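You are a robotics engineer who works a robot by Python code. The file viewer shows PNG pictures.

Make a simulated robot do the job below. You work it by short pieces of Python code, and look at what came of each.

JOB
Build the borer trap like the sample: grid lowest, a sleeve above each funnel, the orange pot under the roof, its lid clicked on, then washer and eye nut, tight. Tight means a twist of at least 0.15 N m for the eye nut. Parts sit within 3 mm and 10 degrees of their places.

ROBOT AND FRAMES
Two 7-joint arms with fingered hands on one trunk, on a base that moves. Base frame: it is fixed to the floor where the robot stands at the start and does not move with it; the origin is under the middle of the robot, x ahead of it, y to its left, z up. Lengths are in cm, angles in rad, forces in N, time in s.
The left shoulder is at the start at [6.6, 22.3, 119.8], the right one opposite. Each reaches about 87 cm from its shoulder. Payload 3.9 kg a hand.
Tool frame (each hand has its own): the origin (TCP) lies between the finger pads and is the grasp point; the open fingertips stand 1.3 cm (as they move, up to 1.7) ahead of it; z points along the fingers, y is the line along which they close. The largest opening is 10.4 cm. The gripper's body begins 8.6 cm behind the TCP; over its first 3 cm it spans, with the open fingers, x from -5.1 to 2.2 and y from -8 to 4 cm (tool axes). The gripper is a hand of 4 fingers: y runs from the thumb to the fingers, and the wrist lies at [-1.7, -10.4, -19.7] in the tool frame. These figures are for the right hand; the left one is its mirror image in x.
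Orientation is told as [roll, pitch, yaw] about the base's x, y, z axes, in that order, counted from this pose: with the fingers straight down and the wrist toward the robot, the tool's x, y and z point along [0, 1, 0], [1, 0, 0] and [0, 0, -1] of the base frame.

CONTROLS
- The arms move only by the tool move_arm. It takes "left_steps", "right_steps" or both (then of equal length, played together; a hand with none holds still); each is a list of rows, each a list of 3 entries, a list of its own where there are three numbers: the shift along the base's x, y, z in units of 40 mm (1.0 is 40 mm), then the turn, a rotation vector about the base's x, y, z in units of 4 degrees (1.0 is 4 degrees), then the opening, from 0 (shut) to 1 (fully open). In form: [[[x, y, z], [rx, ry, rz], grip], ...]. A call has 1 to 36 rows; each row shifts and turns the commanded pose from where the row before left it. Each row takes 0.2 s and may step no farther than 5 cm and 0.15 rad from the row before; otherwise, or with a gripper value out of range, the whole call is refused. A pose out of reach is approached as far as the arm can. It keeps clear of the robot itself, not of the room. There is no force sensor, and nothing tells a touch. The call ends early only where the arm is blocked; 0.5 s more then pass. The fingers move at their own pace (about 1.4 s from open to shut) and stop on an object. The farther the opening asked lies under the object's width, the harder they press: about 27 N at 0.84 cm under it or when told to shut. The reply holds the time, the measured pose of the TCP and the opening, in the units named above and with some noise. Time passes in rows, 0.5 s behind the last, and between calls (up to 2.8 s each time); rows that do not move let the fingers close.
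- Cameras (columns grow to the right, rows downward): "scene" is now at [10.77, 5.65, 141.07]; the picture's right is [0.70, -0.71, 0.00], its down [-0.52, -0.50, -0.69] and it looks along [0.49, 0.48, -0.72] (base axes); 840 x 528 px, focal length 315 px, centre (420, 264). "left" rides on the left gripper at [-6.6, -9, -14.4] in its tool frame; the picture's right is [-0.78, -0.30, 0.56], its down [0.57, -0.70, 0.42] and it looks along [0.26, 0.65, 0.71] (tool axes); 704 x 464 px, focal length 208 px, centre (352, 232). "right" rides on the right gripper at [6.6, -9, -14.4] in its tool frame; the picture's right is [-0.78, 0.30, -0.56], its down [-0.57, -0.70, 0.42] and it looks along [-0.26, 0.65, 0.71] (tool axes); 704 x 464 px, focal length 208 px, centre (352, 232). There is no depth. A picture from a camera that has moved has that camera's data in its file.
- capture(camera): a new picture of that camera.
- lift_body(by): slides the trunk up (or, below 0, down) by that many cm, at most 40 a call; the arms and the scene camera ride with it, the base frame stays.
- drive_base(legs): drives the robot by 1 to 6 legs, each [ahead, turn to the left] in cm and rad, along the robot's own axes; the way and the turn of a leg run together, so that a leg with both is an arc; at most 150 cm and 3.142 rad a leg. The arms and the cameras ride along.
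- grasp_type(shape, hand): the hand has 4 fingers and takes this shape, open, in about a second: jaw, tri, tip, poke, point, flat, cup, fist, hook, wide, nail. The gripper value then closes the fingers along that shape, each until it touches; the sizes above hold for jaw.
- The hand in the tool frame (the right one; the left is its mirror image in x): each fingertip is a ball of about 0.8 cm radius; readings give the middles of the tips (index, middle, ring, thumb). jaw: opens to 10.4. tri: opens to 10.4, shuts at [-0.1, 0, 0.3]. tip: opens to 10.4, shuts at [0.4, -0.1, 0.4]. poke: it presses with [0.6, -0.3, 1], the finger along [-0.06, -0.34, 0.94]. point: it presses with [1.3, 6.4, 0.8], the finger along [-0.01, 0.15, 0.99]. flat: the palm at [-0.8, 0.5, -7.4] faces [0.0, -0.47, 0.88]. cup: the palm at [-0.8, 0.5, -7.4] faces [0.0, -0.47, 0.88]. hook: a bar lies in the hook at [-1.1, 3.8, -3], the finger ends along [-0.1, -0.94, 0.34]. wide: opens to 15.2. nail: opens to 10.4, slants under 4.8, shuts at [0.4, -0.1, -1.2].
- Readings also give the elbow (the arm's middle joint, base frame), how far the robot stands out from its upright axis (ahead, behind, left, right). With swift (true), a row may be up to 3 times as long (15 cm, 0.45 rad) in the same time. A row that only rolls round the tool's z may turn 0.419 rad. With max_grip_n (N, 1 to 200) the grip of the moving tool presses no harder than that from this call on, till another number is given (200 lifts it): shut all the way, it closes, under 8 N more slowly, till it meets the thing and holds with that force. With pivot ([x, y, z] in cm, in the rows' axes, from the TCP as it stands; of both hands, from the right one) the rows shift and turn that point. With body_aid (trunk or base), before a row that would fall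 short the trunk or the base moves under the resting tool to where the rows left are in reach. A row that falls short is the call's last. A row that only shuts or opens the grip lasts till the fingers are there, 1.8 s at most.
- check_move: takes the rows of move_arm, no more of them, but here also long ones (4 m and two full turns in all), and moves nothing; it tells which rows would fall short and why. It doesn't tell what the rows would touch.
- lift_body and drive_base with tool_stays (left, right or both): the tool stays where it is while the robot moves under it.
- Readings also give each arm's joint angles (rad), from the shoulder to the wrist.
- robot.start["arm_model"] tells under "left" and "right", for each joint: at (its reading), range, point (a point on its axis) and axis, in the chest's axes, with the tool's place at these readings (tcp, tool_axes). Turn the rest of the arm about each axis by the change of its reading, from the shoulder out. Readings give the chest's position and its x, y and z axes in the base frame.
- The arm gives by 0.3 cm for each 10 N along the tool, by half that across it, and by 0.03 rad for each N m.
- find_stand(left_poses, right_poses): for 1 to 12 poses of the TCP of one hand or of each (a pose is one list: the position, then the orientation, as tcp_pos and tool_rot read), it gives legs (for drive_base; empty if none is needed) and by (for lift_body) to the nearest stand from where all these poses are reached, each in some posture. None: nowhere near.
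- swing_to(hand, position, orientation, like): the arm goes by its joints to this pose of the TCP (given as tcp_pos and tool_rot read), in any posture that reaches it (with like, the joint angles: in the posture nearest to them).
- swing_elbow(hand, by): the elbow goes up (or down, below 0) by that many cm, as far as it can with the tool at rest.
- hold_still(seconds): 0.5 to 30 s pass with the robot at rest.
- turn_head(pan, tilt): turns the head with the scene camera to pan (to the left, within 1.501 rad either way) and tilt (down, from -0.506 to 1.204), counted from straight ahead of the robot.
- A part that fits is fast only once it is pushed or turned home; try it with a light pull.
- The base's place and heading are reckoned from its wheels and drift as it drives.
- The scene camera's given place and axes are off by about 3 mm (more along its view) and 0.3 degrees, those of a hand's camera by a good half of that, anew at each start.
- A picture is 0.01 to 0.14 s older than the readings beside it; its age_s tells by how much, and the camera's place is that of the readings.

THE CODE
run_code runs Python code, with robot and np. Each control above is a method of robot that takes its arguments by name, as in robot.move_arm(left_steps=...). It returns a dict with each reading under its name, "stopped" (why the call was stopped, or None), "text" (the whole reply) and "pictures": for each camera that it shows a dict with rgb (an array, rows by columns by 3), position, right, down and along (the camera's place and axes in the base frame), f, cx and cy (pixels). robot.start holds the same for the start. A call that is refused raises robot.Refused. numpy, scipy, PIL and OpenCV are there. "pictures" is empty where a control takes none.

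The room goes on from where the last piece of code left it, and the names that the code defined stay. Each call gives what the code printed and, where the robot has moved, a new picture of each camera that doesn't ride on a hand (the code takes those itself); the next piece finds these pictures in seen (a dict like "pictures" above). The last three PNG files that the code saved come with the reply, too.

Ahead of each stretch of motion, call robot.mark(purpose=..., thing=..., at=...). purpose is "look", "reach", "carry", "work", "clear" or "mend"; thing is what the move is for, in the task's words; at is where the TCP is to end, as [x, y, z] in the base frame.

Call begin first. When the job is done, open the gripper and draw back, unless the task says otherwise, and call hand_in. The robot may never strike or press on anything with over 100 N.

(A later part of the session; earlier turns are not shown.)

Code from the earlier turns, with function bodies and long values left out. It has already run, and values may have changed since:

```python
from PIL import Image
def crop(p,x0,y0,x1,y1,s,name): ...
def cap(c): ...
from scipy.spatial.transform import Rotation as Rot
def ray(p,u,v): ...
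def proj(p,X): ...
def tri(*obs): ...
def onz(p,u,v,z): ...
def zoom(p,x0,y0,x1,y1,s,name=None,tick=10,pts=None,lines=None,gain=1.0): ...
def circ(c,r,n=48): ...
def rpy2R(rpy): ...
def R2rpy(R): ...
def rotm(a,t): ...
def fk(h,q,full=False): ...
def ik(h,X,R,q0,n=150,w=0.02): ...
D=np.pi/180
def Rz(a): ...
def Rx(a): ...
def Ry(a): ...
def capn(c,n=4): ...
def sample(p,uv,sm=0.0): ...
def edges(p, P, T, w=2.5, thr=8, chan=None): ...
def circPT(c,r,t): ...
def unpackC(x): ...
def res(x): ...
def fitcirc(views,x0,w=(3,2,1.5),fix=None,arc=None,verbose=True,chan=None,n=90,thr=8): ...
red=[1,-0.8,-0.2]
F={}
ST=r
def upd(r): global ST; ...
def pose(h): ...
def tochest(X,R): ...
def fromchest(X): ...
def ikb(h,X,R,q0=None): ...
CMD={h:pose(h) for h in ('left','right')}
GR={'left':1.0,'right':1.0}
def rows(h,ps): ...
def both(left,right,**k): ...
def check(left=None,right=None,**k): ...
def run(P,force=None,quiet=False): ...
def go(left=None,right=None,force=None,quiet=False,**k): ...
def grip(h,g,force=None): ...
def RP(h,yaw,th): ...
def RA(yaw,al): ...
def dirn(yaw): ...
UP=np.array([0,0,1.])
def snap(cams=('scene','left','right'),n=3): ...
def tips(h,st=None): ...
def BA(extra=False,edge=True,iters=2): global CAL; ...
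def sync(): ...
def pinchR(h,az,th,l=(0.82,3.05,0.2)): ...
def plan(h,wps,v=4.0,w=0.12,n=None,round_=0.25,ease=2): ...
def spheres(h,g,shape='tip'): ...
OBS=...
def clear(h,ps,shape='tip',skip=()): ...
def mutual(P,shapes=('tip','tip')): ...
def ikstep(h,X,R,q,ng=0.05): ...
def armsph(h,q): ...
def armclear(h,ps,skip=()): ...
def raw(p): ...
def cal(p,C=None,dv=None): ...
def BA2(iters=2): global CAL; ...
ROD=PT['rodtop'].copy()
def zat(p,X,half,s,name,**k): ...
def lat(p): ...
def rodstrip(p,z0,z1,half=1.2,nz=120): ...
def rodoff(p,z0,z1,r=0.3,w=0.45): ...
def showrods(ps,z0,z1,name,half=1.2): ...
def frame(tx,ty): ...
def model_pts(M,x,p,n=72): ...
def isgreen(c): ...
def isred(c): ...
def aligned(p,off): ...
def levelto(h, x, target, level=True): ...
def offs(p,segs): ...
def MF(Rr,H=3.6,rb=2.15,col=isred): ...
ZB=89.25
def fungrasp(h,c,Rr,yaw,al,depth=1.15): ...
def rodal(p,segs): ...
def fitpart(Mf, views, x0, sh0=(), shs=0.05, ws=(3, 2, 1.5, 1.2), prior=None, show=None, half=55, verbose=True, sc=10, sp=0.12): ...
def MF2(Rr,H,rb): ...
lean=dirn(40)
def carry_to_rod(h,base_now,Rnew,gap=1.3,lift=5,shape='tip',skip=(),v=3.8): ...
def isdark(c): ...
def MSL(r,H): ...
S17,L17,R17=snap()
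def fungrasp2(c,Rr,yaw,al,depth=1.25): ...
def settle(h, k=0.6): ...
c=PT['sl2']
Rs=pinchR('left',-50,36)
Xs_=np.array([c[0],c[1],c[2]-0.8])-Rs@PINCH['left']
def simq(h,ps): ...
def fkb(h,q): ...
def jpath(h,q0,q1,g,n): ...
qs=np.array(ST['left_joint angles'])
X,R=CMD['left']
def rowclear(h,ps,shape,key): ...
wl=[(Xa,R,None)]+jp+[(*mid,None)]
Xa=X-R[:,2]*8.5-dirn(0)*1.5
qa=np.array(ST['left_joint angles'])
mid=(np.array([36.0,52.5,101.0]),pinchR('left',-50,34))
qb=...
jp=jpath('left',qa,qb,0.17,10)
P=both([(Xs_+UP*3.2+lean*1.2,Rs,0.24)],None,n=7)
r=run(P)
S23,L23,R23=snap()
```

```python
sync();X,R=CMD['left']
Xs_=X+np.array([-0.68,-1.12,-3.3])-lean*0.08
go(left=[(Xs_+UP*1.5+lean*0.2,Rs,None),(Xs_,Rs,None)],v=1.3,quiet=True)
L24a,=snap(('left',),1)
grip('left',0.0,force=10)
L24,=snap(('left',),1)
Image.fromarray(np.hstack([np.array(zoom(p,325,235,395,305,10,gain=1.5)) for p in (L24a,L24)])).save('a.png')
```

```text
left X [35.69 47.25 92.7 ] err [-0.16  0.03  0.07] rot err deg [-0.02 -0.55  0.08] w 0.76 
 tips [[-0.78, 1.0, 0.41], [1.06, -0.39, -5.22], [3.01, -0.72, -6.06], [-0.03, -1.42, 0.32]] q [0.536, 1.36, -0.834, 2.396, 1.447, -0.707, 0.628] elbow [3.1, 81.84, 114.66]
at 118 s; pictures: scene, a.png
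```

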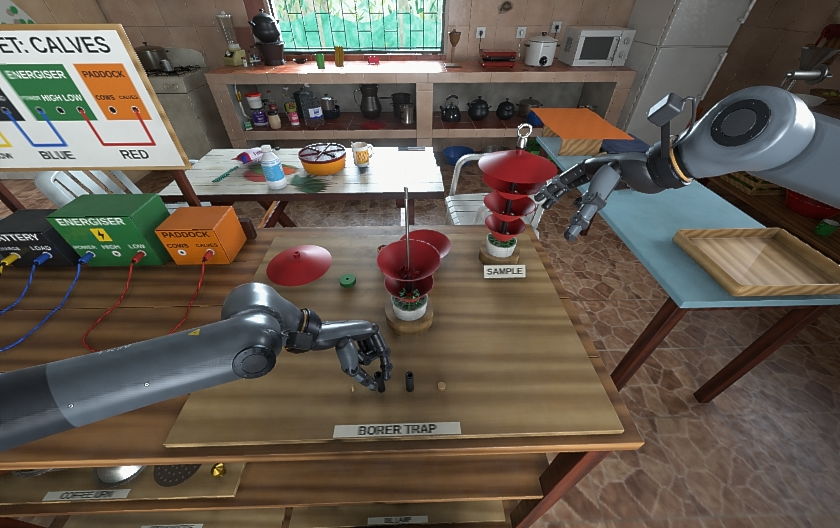

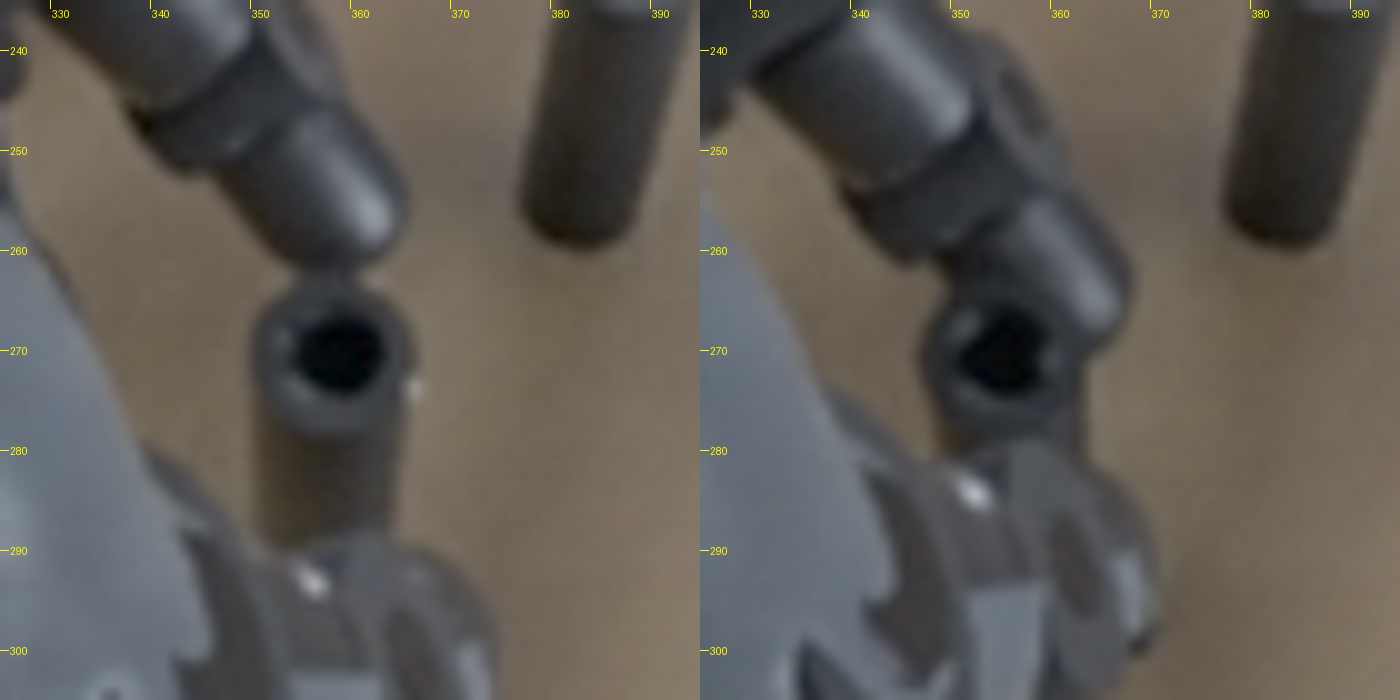

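```python
S24,R24=snap(('scene','right'),3)
zat(S24,c-UP*1.2,24,20,'a.png',gain=1.6,pts=list(tips('left')[[0,3]]));zat(R24,c-UP*1.2,36,14,'b.png',gain=1.6,pts=list(tips('left')[[0,3]]))
print(tips('left'),onz(L24,355.3,270.6,93.45))
```

```text
[[36.33 46.08 92.71]
 [36.96 50.86 96.43]
 [37.33 52.94 96.05]
 [34.27 47.55 92.58]] [35.6  47.28 93.45]
at 118 s; pictures: a.png, b.png
```

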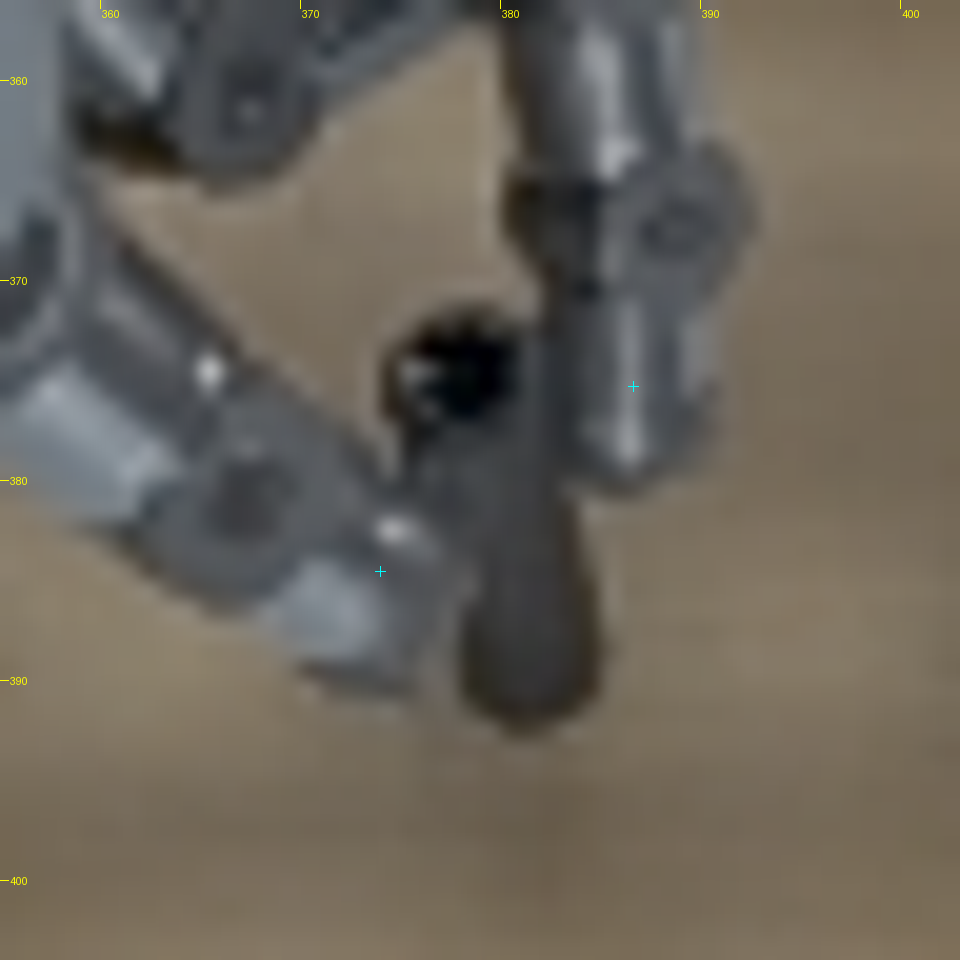

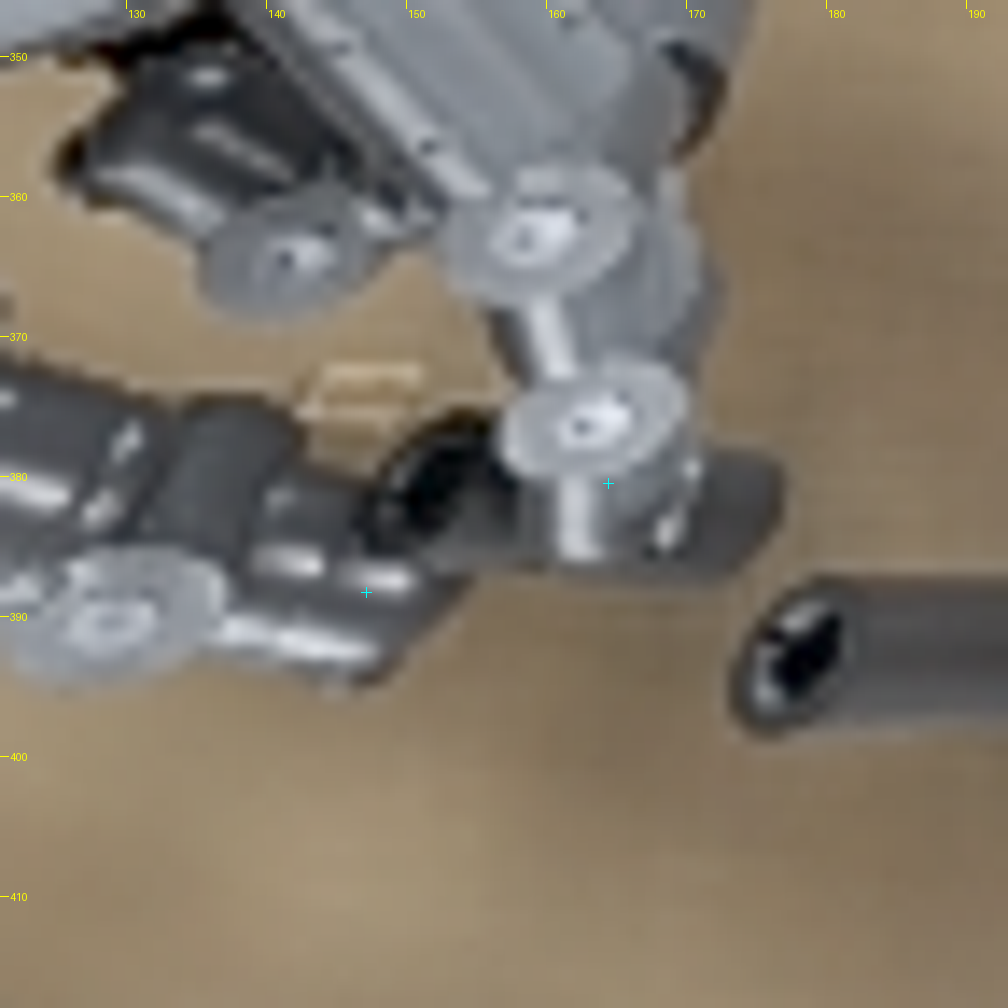

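```python
Rn=Rot.from_rotvec(np.cross(lean,UP)*4*D).as_matrix()
Rnew=Rz(10*D)@Rn@CMD['left'][1]
P,Xt=carry_to_rod('left',[c[0],c[1],ZB],Rnew,skip=('sl2',),lift=6)
robot.mark(purpose="carry",thing="second sleeve",at=list(Xt));del OBS['sl2']
r=run(P)
def look_sleeve(z,ws=(6,4,3,2,1.5),segL=((106,109),(109,112),(107,113))):
    global S17,L17,R17
    S17,L17,R17=snap()
    V=[rodal(L17,segL),rodal(R17,((109,112),(111,115),(113,116))),rodal(S17,((108,110.5),(110,112),(112,116)))]
    showrods([L17,R17,S17],108,127,'b.png',half=2.0)
    return fitpart(MSL,V[1:],[*ROD[:2],z,0,0],(0.67,4.2),shs=0.02,ws=ws,show='a.png',half=(50,30))
xs=look_sleeve(120.7)
```

```text
left clearance {'sl3': (2.2, 0.0, 0.0), 'board': (3.5, 0.0, 7.0), 'rod': (3.7, 13.0, 7.0), 'f2': (3.7, 4.0, 17.0), 'f1': (5.8, 0.0, 5.0)}
left arm clearance {} q [ 1.38  1.03 -0.7   1.79  1.74 -1.32  0.87] margin 0.06 elbow [ 18.85  76.14 124.26]
hand to hand 22.5
left X [ 52.44  47.07 123.85] err [ 0.09  0.02 -0.29] rot err deg [0.03 0.43 0.01] w 0.98 
 tips [[-0.8, 0.91, 0.38], [1.14, -0.25, -5.66], [3.02, -0.53, -6.28], [-0.01, -1.26, 0.29]] q [1.347, 1.007, -0.677, 1.794, 1.719, -1.332, 0.871] elbow [19.12, 76.04, 123.72]
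left rod off [0.27 0.3  0.29]
right rod off [0.17 0.18 0.18]
scene rod off [ 0.07 -0.05  0.12]
base [ 52.28  47.02 120.56] rel rod [0.093, -0.011, 1.177] tilt deg [-1.37  2.59] shape [0.67 4.2 ] sd [0.01 0.03 0.09] [0.68 1.16]
  views [ 0.08  0.04  0.05 -0.08 -0.05 -0.09] [(46, 0.07), (55, 0.15)]
at 121 s; pictures: scene, b.png, a.png
```

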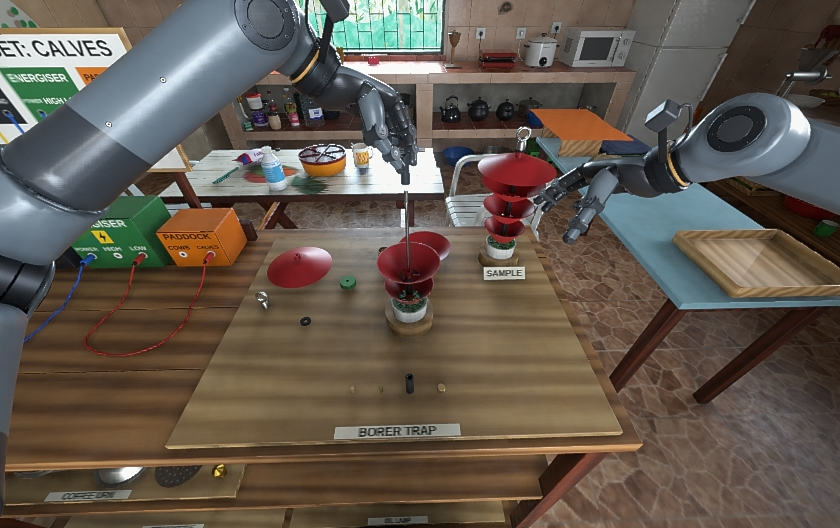

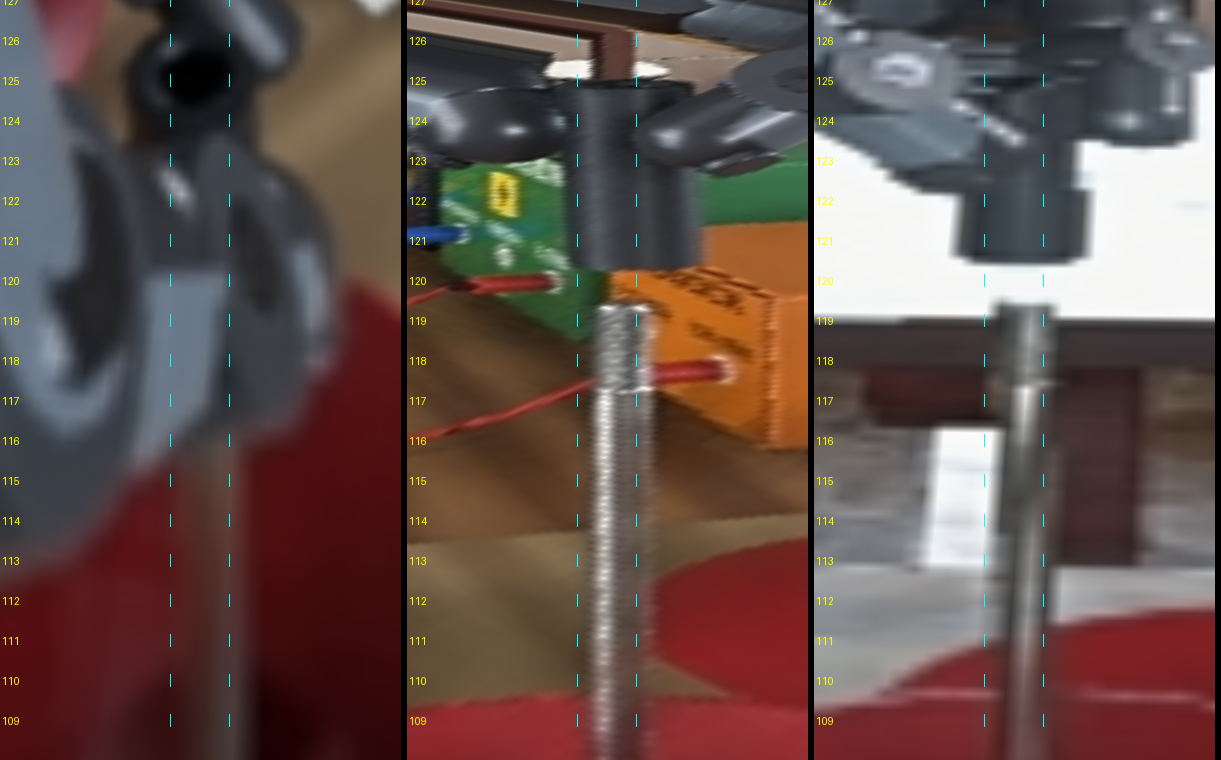

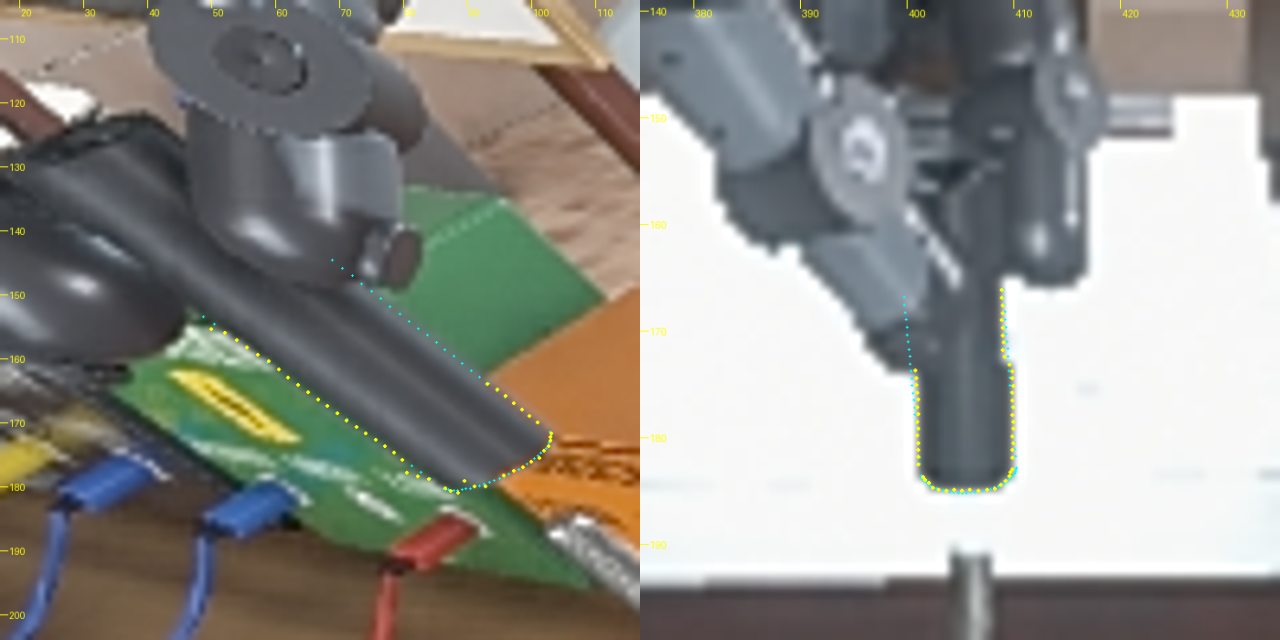

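```python
xs[:2]=ROD[:2]+[0.115,0.065];xs[3:]=np.tan(np.array([-1.3,2.8])*D)
sync();Xt,Rt=levelto('left',xs,ROD+UP*0.35)
r=go(left=[(Xt,Rt,None)],v=0.6,w=0.06,ease=1)
def look_sleeve(z,ws=(6,4,3,2,1.5),segL=((109,112),(112,115),(110,114))):
    global S17,L17,R17
    S17,L17,R17=snap()
    V=[rodal(L17,segL),rodal(R17,((109,112),(111,115),(113,116))),rodal(S17,((111.7,112.7),(113,116),(112,116)))]
    showrods([L17,R17,S17],108,127,'b.png',half=2.0)
    return fitpart(MSL,V[1:],[*ROD[:2],z,0,0],(0.67,4.2),shs=0.02,ws=ws)
xs=look_sleeve(119.75,ws=(3,2,1.5))
```

```text
left X [ 52.35  46.95 123.14] err [-0.05  0.11  0.13] rot err deg [0.1  0.06 0.01] w 0.99 
 tips [[-0.8, 0.91, 0.38], [1.14, -0.25, -5.66], [2.98, -0.56, -6.18], [-0.01, -1.26, 0.29]] q [1.374, 0.991, -0.707, 1.787, 1.7, -1.368, 0.878] elbow [19.31, 75.72, 124.35]
left rod off [ 0.1  -0.39  0.09]
right rod off [0.21 0.21 0.21]
scene rod off [ 0.08 -0.45  0.13]
base [ 52.15  47.03 119.85] rel rod [-0.041, 0.002, 0.469] tilt deg [-1.08 -1.46] shape [0.67 4.2 ] sd [0.01 0.02 0.1 ] [0.55 1.04]
  views [ 0.08  0.04  0.03 -0.08 -0.05 -0.06] [(50, 0.09), (54, 0.05)]
at 122 s; pictures: scene, b.png
```

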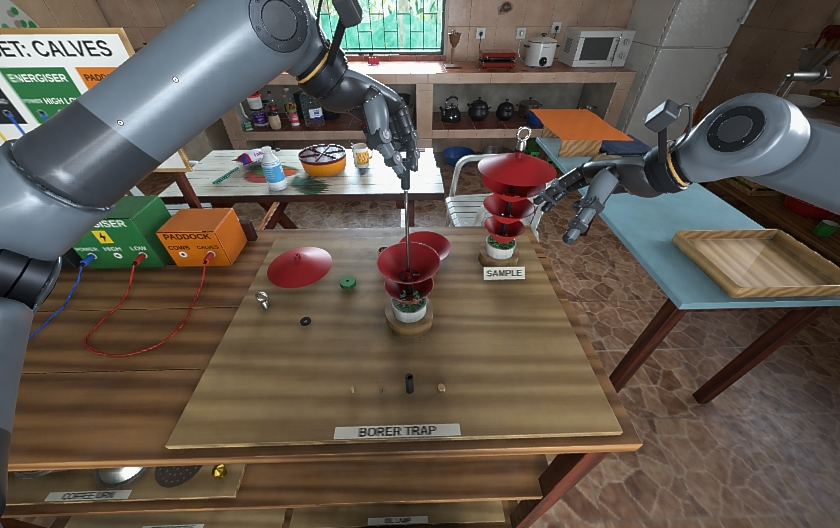

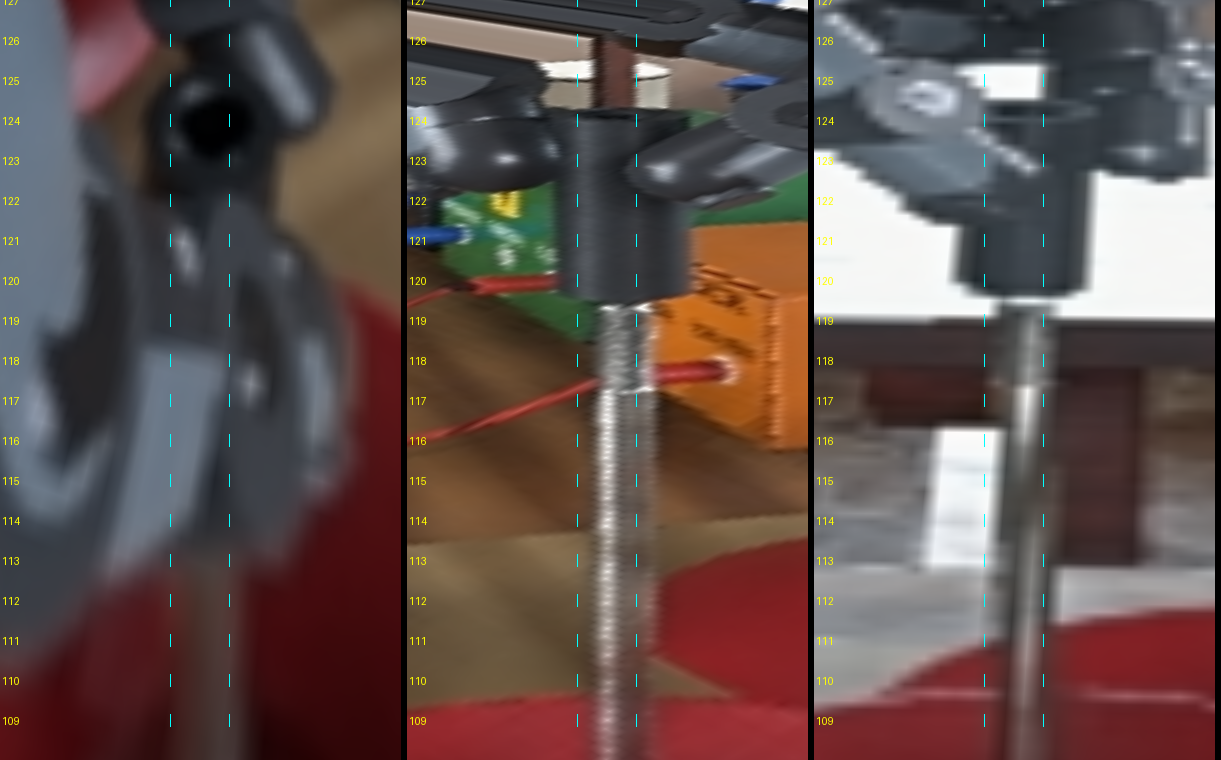

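```python
sync();X,R=CMD['left']
d=np.array([0.04,-0.035,0])
r=run({'left':[(X+d+UP*z,R,0.0) for z in (-0.15,-0.4,-0.7,-1.1,-1.6)]})
xs=look_sleeve(118.25,ws=(3,2,1.5))
```

```text
left X [ 52.27  46.74 121.66] err [-0.12 -0.18  0.12] rot err deg [-0.01 -0.06  0.  ] w 0.99 
 tips [[-0.8, 0.91, 0.38], [1.14, -0.25, -5.66], [2.98, -0.56, -6.18], [-0.01, -1.26, 0.29]] q [1.36, 1.011, -0.735, 1.813, 1.696, -1.33, 0.88] elbow [19.02, 76.38, 124.05]
left rod off [ 0.   -0.31 -0.34]
right rod off [0.21 0.21 0.21]
scene rod off [ 0.12 -0.45  0.12]
base [ 52.1   46.97 118.11] rel rod [-0.095, -0.061, -1.267] tilt deg [ 0.41 -1.03] shape [0.68 4.2 ] sd [0.01 0.05 0.1 ] [0.58 1.94]
  views [-0.07 -0.02  0.04  0.07  0.04 -0.03] [(52, 0.09), (29, 0.01)]
at 124 s; pictures: scene, b.png
```

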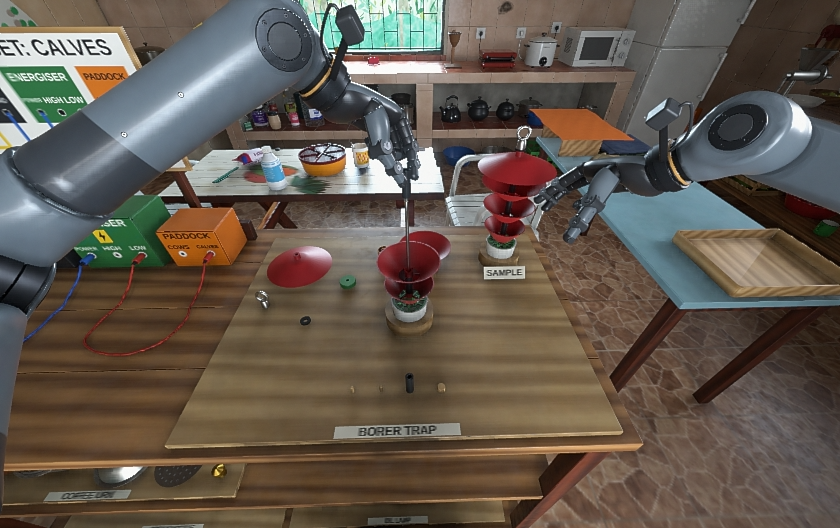

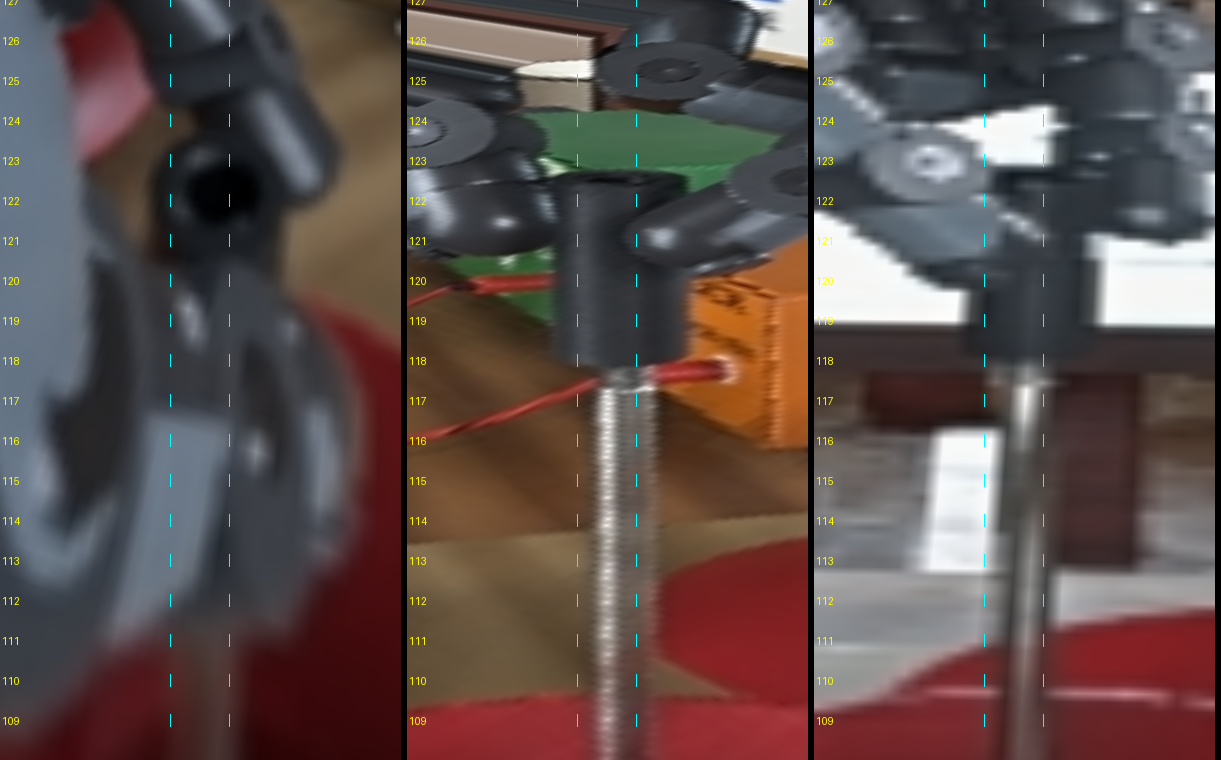

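```python
sync();X,R=CMD['left']
d=np.array([0.09,0.05,0]);X1=X+d-UP*(118.11-103.0)
P={'left':[(X+d-UP*z,R,0.0) for z in (0.2,0.6,1.1)]};CMD0=CMD['left'];CMD['left']=P['left'][-1][:2]
P['left']+=plan('left',[(X1,R,None)],v=2.2,ease=2);CMD['left']=CMD0
clear('left',P['left']);armclear('left',P['left'])
robot.mark(purpose="carry",thing="second sleeve",at=list(X1))
r=run(P)
R18,=snap(('right',),2)
zat(R18,[*ROD[:2],105],50,10,'a.png',gain=1.4,lines=[circ([*ROD[:2],102.85],0.66),circ([*ROD[:2],107.2],0.66)])
```

```text
left clearance {'rod': (-0.5, 4.0, 7.0), 'f2': (0.3, 11.0, 7.0), 'f1': (5.9, 11.0, 7.0)}
left arm clearance {'rod': (8.4, 11.0, 7.0)} q [ 1.11  1.04 -0.88  1.96  1.49 -1.07  0.87] margin 0.56 elbow [ 16.68  77.54 117.85]
left X [ 52.41  46.83 106.47] err [ 0.05  0.04 -0.08] rot err deg [0. 0. 0.] w 1.07 
 tips [[-0.87, 0.97, 0.44], [1.1, -0.32, -5.47], [2.98, -0.56, -6.18], [0.03, -1.26, 0.23]] q [1.089, 1.021, -0.862, 1.951, 1.477, -1.082, 0.86] elbow [16.65, 77.54, 117.56]
at 126 s; pictures: scene, a.png
```

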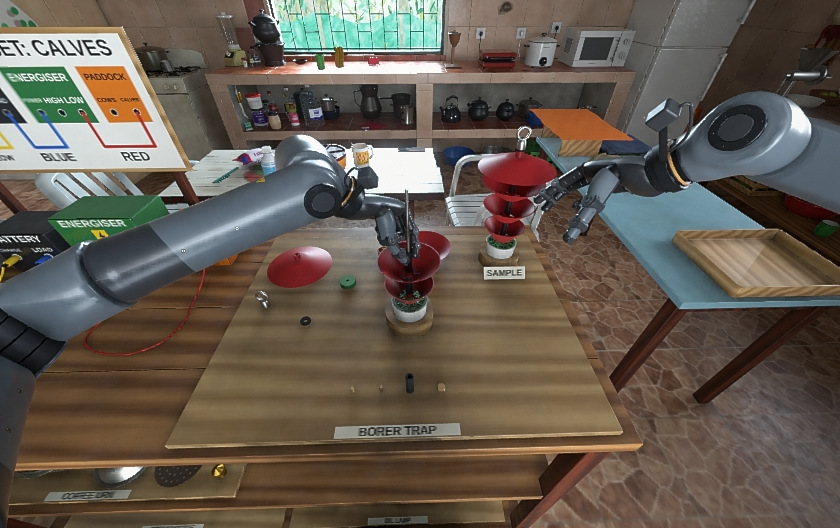

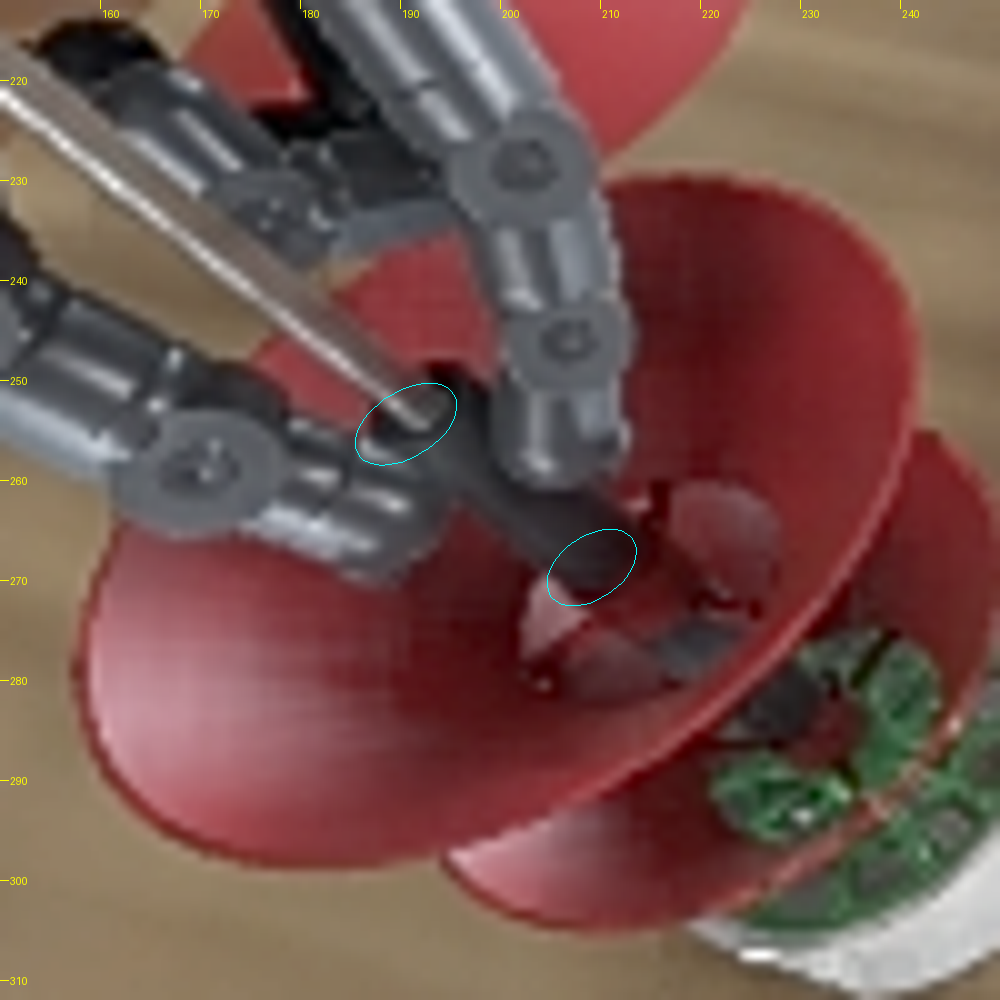

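```python
robot.mark(purpose="clear",thing="second sleeve",at=[56,62,108])
sync();grip('left',0.24);sync();X,R=CMD['left']
OBS['pot']=(69.41,59.18,1.6,89,92.4);OBS['lid']=(58.31,64.31,2.1,89,90.5);OBS['roof']=(60.95,78.98,3.5,89,92.8);OBS['roof2']=(60.95,78.98,8,89,90.5);OBS['far']=(72.86,49.37,6.8,89,92.85)
OBS['box']=(57,104,9,88,99)
for yaw,al in ((-50,35),(-58,35),(-65,35),(-58,40)):
    Xf,Rf,sl=fungrasp2(F['far'],6.77,yaw,al,1.3)
    wl=[(X-R[:,2]*6,R,None),([59,63,106],RA(yaw+10,15),None),(Xf-sl*6+UP*1.5,RA(yaw+2,al-3),0.22),(Xf,Rf,None)]
    P=both(wl,None,v=3.5);print(yaw,al);clear('left',P['left'][3:],'tri');armclear('left',P['left'][3:])
```

```text
left X [ 52.42  46.82 106.51] err [ 0.01 -0.01  0.04] rot err deg [0. 0. 0.] w 2.55 
 tips [[-0.77, 1.88, 0.33], [1.13, -0.33, -4.66], [3.01, -0.66, -5.42], [-0.05, -2.02, 0.21]] q [1.089, 1.021, -0.862, 1.951, 1.478, -1.084, 0.86] elbow [16.65, 77.54, 117.56]
-50 35
left clearance {'far': (-0.6, 11.0, 0.0), 'board': (1.0, 11.0, 7.0), 'f1': (2.5, 11.0, 15.0), 'f2': (2.9, 10.0, 15.0), 'pot': (3.0, 11.0, 18.0), 'cup': (4.7, 11.0, 15.0), 'rod': (5.1, 0.0, 7.0), 'lid': (5.8, 11.0, 12.0)}
left arm clearance {'f2': (2.3, 11.0, 7.0), 'f1': (5.1, 11.0, 7.0), 'lid': (7.2, 11.0, 8.0), 'rod': (7.8, 11.0, 7.0), 'board': (8.0, 11.0, 8.0), 'cup': (8.6, 11.0, 7.0)} q [ 0.87  0.71 -0.89  1.38  1.61 -0.33 -0.54] margin 0.65 elbow [ 18.57  72.35 107.69]
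-58 35
left clearance {'far': (-0.6, 11.0, 0.0), 'board': (1.0, 11.0, 7.0), 'pot': (2.3, 11.0, 8.0), 'f2': (3.8, 0.0, 19.0), 'rod': (5.0, 0.0, 0.0), 'f1': (5.4, 11.0, 15.0), 'lid': (5.5, 11.0, 10.0)}
left arm clearance {'f2': (6.4, 11.0, 7.0), 'lid': (7.0, 11.0, 8.0), 'roof2': (7.5, 11.0, 8.0), 'roof': (7.9, 11.0, 8.0), 'board': (8.0, 11.0, 8.0)} q [ 0.86  0.57 -0.64  1.18  1.82 -0.65 -0.96] margin 0.67 elbow [ 20.13  69.66 106.29]
-65 35
left clearance {'far': (-0.6, 12.0, 0.0), 'board': (1.0, 12.0, 7.0), 'pot': (1.2, 12.0, 8.0), 'f2': (3.7, 0.0, 19.0), 'rod': (4.6, 0.0, 0.0), 'lid': (5.5, 12.0, 10.0)}
left arm clearance {'roof': (6.2, 12.0, 8.0), 'roof2': (6.8, 12.0, 8.0), 'lid': (7.2, 12.0, 8.0), 'board': (8.0, 12.0, 8.0)} q [ 0.94  0.48 -0.54  0.92  1.92 -0.87 -1.2 ] margin 0.68 elbow [ 22.76  67.37 107.64]
-58 40
left clearance {'far': (-0.5, 11.0, 7.0), 'board': (0.8, 11.0, 7.0), 'pot': (2.3, 11.0, 8.0), 'f2': (3.8, 0.0, 19.0), 'lid': (4.7, 11.0, 12.0), 'rod': (5.1, 0.0, 0.0), 'roof2': (5.6, 11.0, 14.0), 'f1': (5.8, 11.0, 15.0)}
left arm clearance {'lid': (5.5, 11.0, 8.0), 'roof2': (5.8, 11.0, 8.0), 'board': (6.2, 11.0, 8.0), 'roof': (6.5, 11.0, 8.0), 'nut': (7.5, 10.0, 8.0), 'f2': (7.5, 11.0, 7.0)} q [ 0.81  0.54 -0.55  1.16  1.9  -0.66 -1.1 ] margin 0.67 elbow [ 19.53  69.07 104.9 ]
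at 128 s; pictures: scene
```

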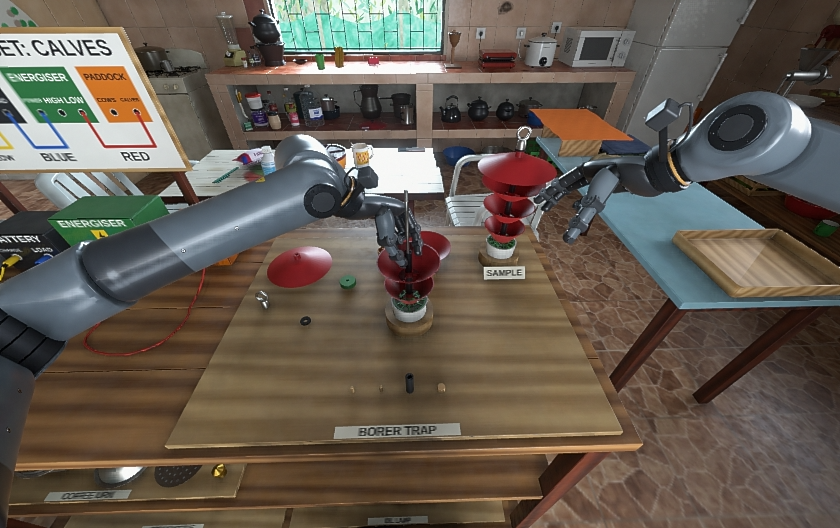

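```python
Xf,Rf,sl=fungrasp2(F['far'],6.77,-58,40,1.3)
mid=(np.array([59,62,105]),RA(-50,18))
P=both([(X-R[:,2]*6,R,None),(*mid,None)],None,v=3.5);clear('left',P['left']);clear('left',[(*mid,1.0)],'tri')
run(P,quiet=True)
robot.mark(purpose="reach",thing="large funnel",at=list(Xf))
upd(robot.grasp_type(shape="tri",hand="left"));GR['left']=1.0
sync()
P=both([(Xf-sl*6+UP*2.5,RA(-56,34),0.22),(Xf-sl*3.5+UP*0.2,Rf,None)],None,n=9)
clear('left',[(x,r_,max(g,1-0.143*i)) for i,(x,r_,g) in enumerate(P['left'])],'tri');armclear('left',P['left'])
r=run(P)
S25,L25,R25=snap()
cs=fitcirc([L25,S25,R25],F['far'],chan=red,w=(4,3,2))
zoom(L25,240,170,480,400,5,'a.png',gain=1.4,lines=[circ(F['far'][:3],6.77)],pts=list(tips('left')[[0,1,3]]))
zoom(R25,180,160,350,270,8,'b.png',gain=1.3,lines=[circ(F['far'][:3],6.77)],pts=list(tips('left')[[0,1,3]]))
```

```text
left clearance {'rod': (0.5, 0.0, 7.0), 'f2': (1.1, 0.0, 0.0)}
left clearance {}
left clearance {'far': (1.9, 8.0, 19.0), 'pot': (2.6, 8.0, 7.0), 'board': (3.2, 8.0, 7.0), 'lid': (5.5, 8.0, 10.0)}
left arm clearance {'nut': (6.8, 8.0, 8.0), 'roof2': (7.9, 8.0, 8.0), 'roof': (8.1, 8.0, 8.0), 'board': (8.6, 8.0, 8.0), 'lid': (8.7, 8.0, 8.0)} q [ 0.76  0.64 -0.54  1.3   1.89 -0.66 -1.02] margin 0.78 elbow [ 17.34  71.39 105.35]
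left X [66.57 55.02 94.79] err [ 0.05 -0.07  0.07] rot err deg [ 0.14 -0.36 -0.38] w 2.36 
 tips [[-0.94, 1.98, 0.33], [1.17, 1.96, 0.4], [3.01, -0.66, -5.42], [0.05, -2.04, 0.15]] q [0.764, 0.649, -0.557, 1.304, 1.901, -0.649, -1.018] elbow [17.47, 72.08, 105.56]
[72.97 49.35 92.66  6.77] n 182 mad 0.13
at 134 s; pictures: scene, a.png, b.png
```

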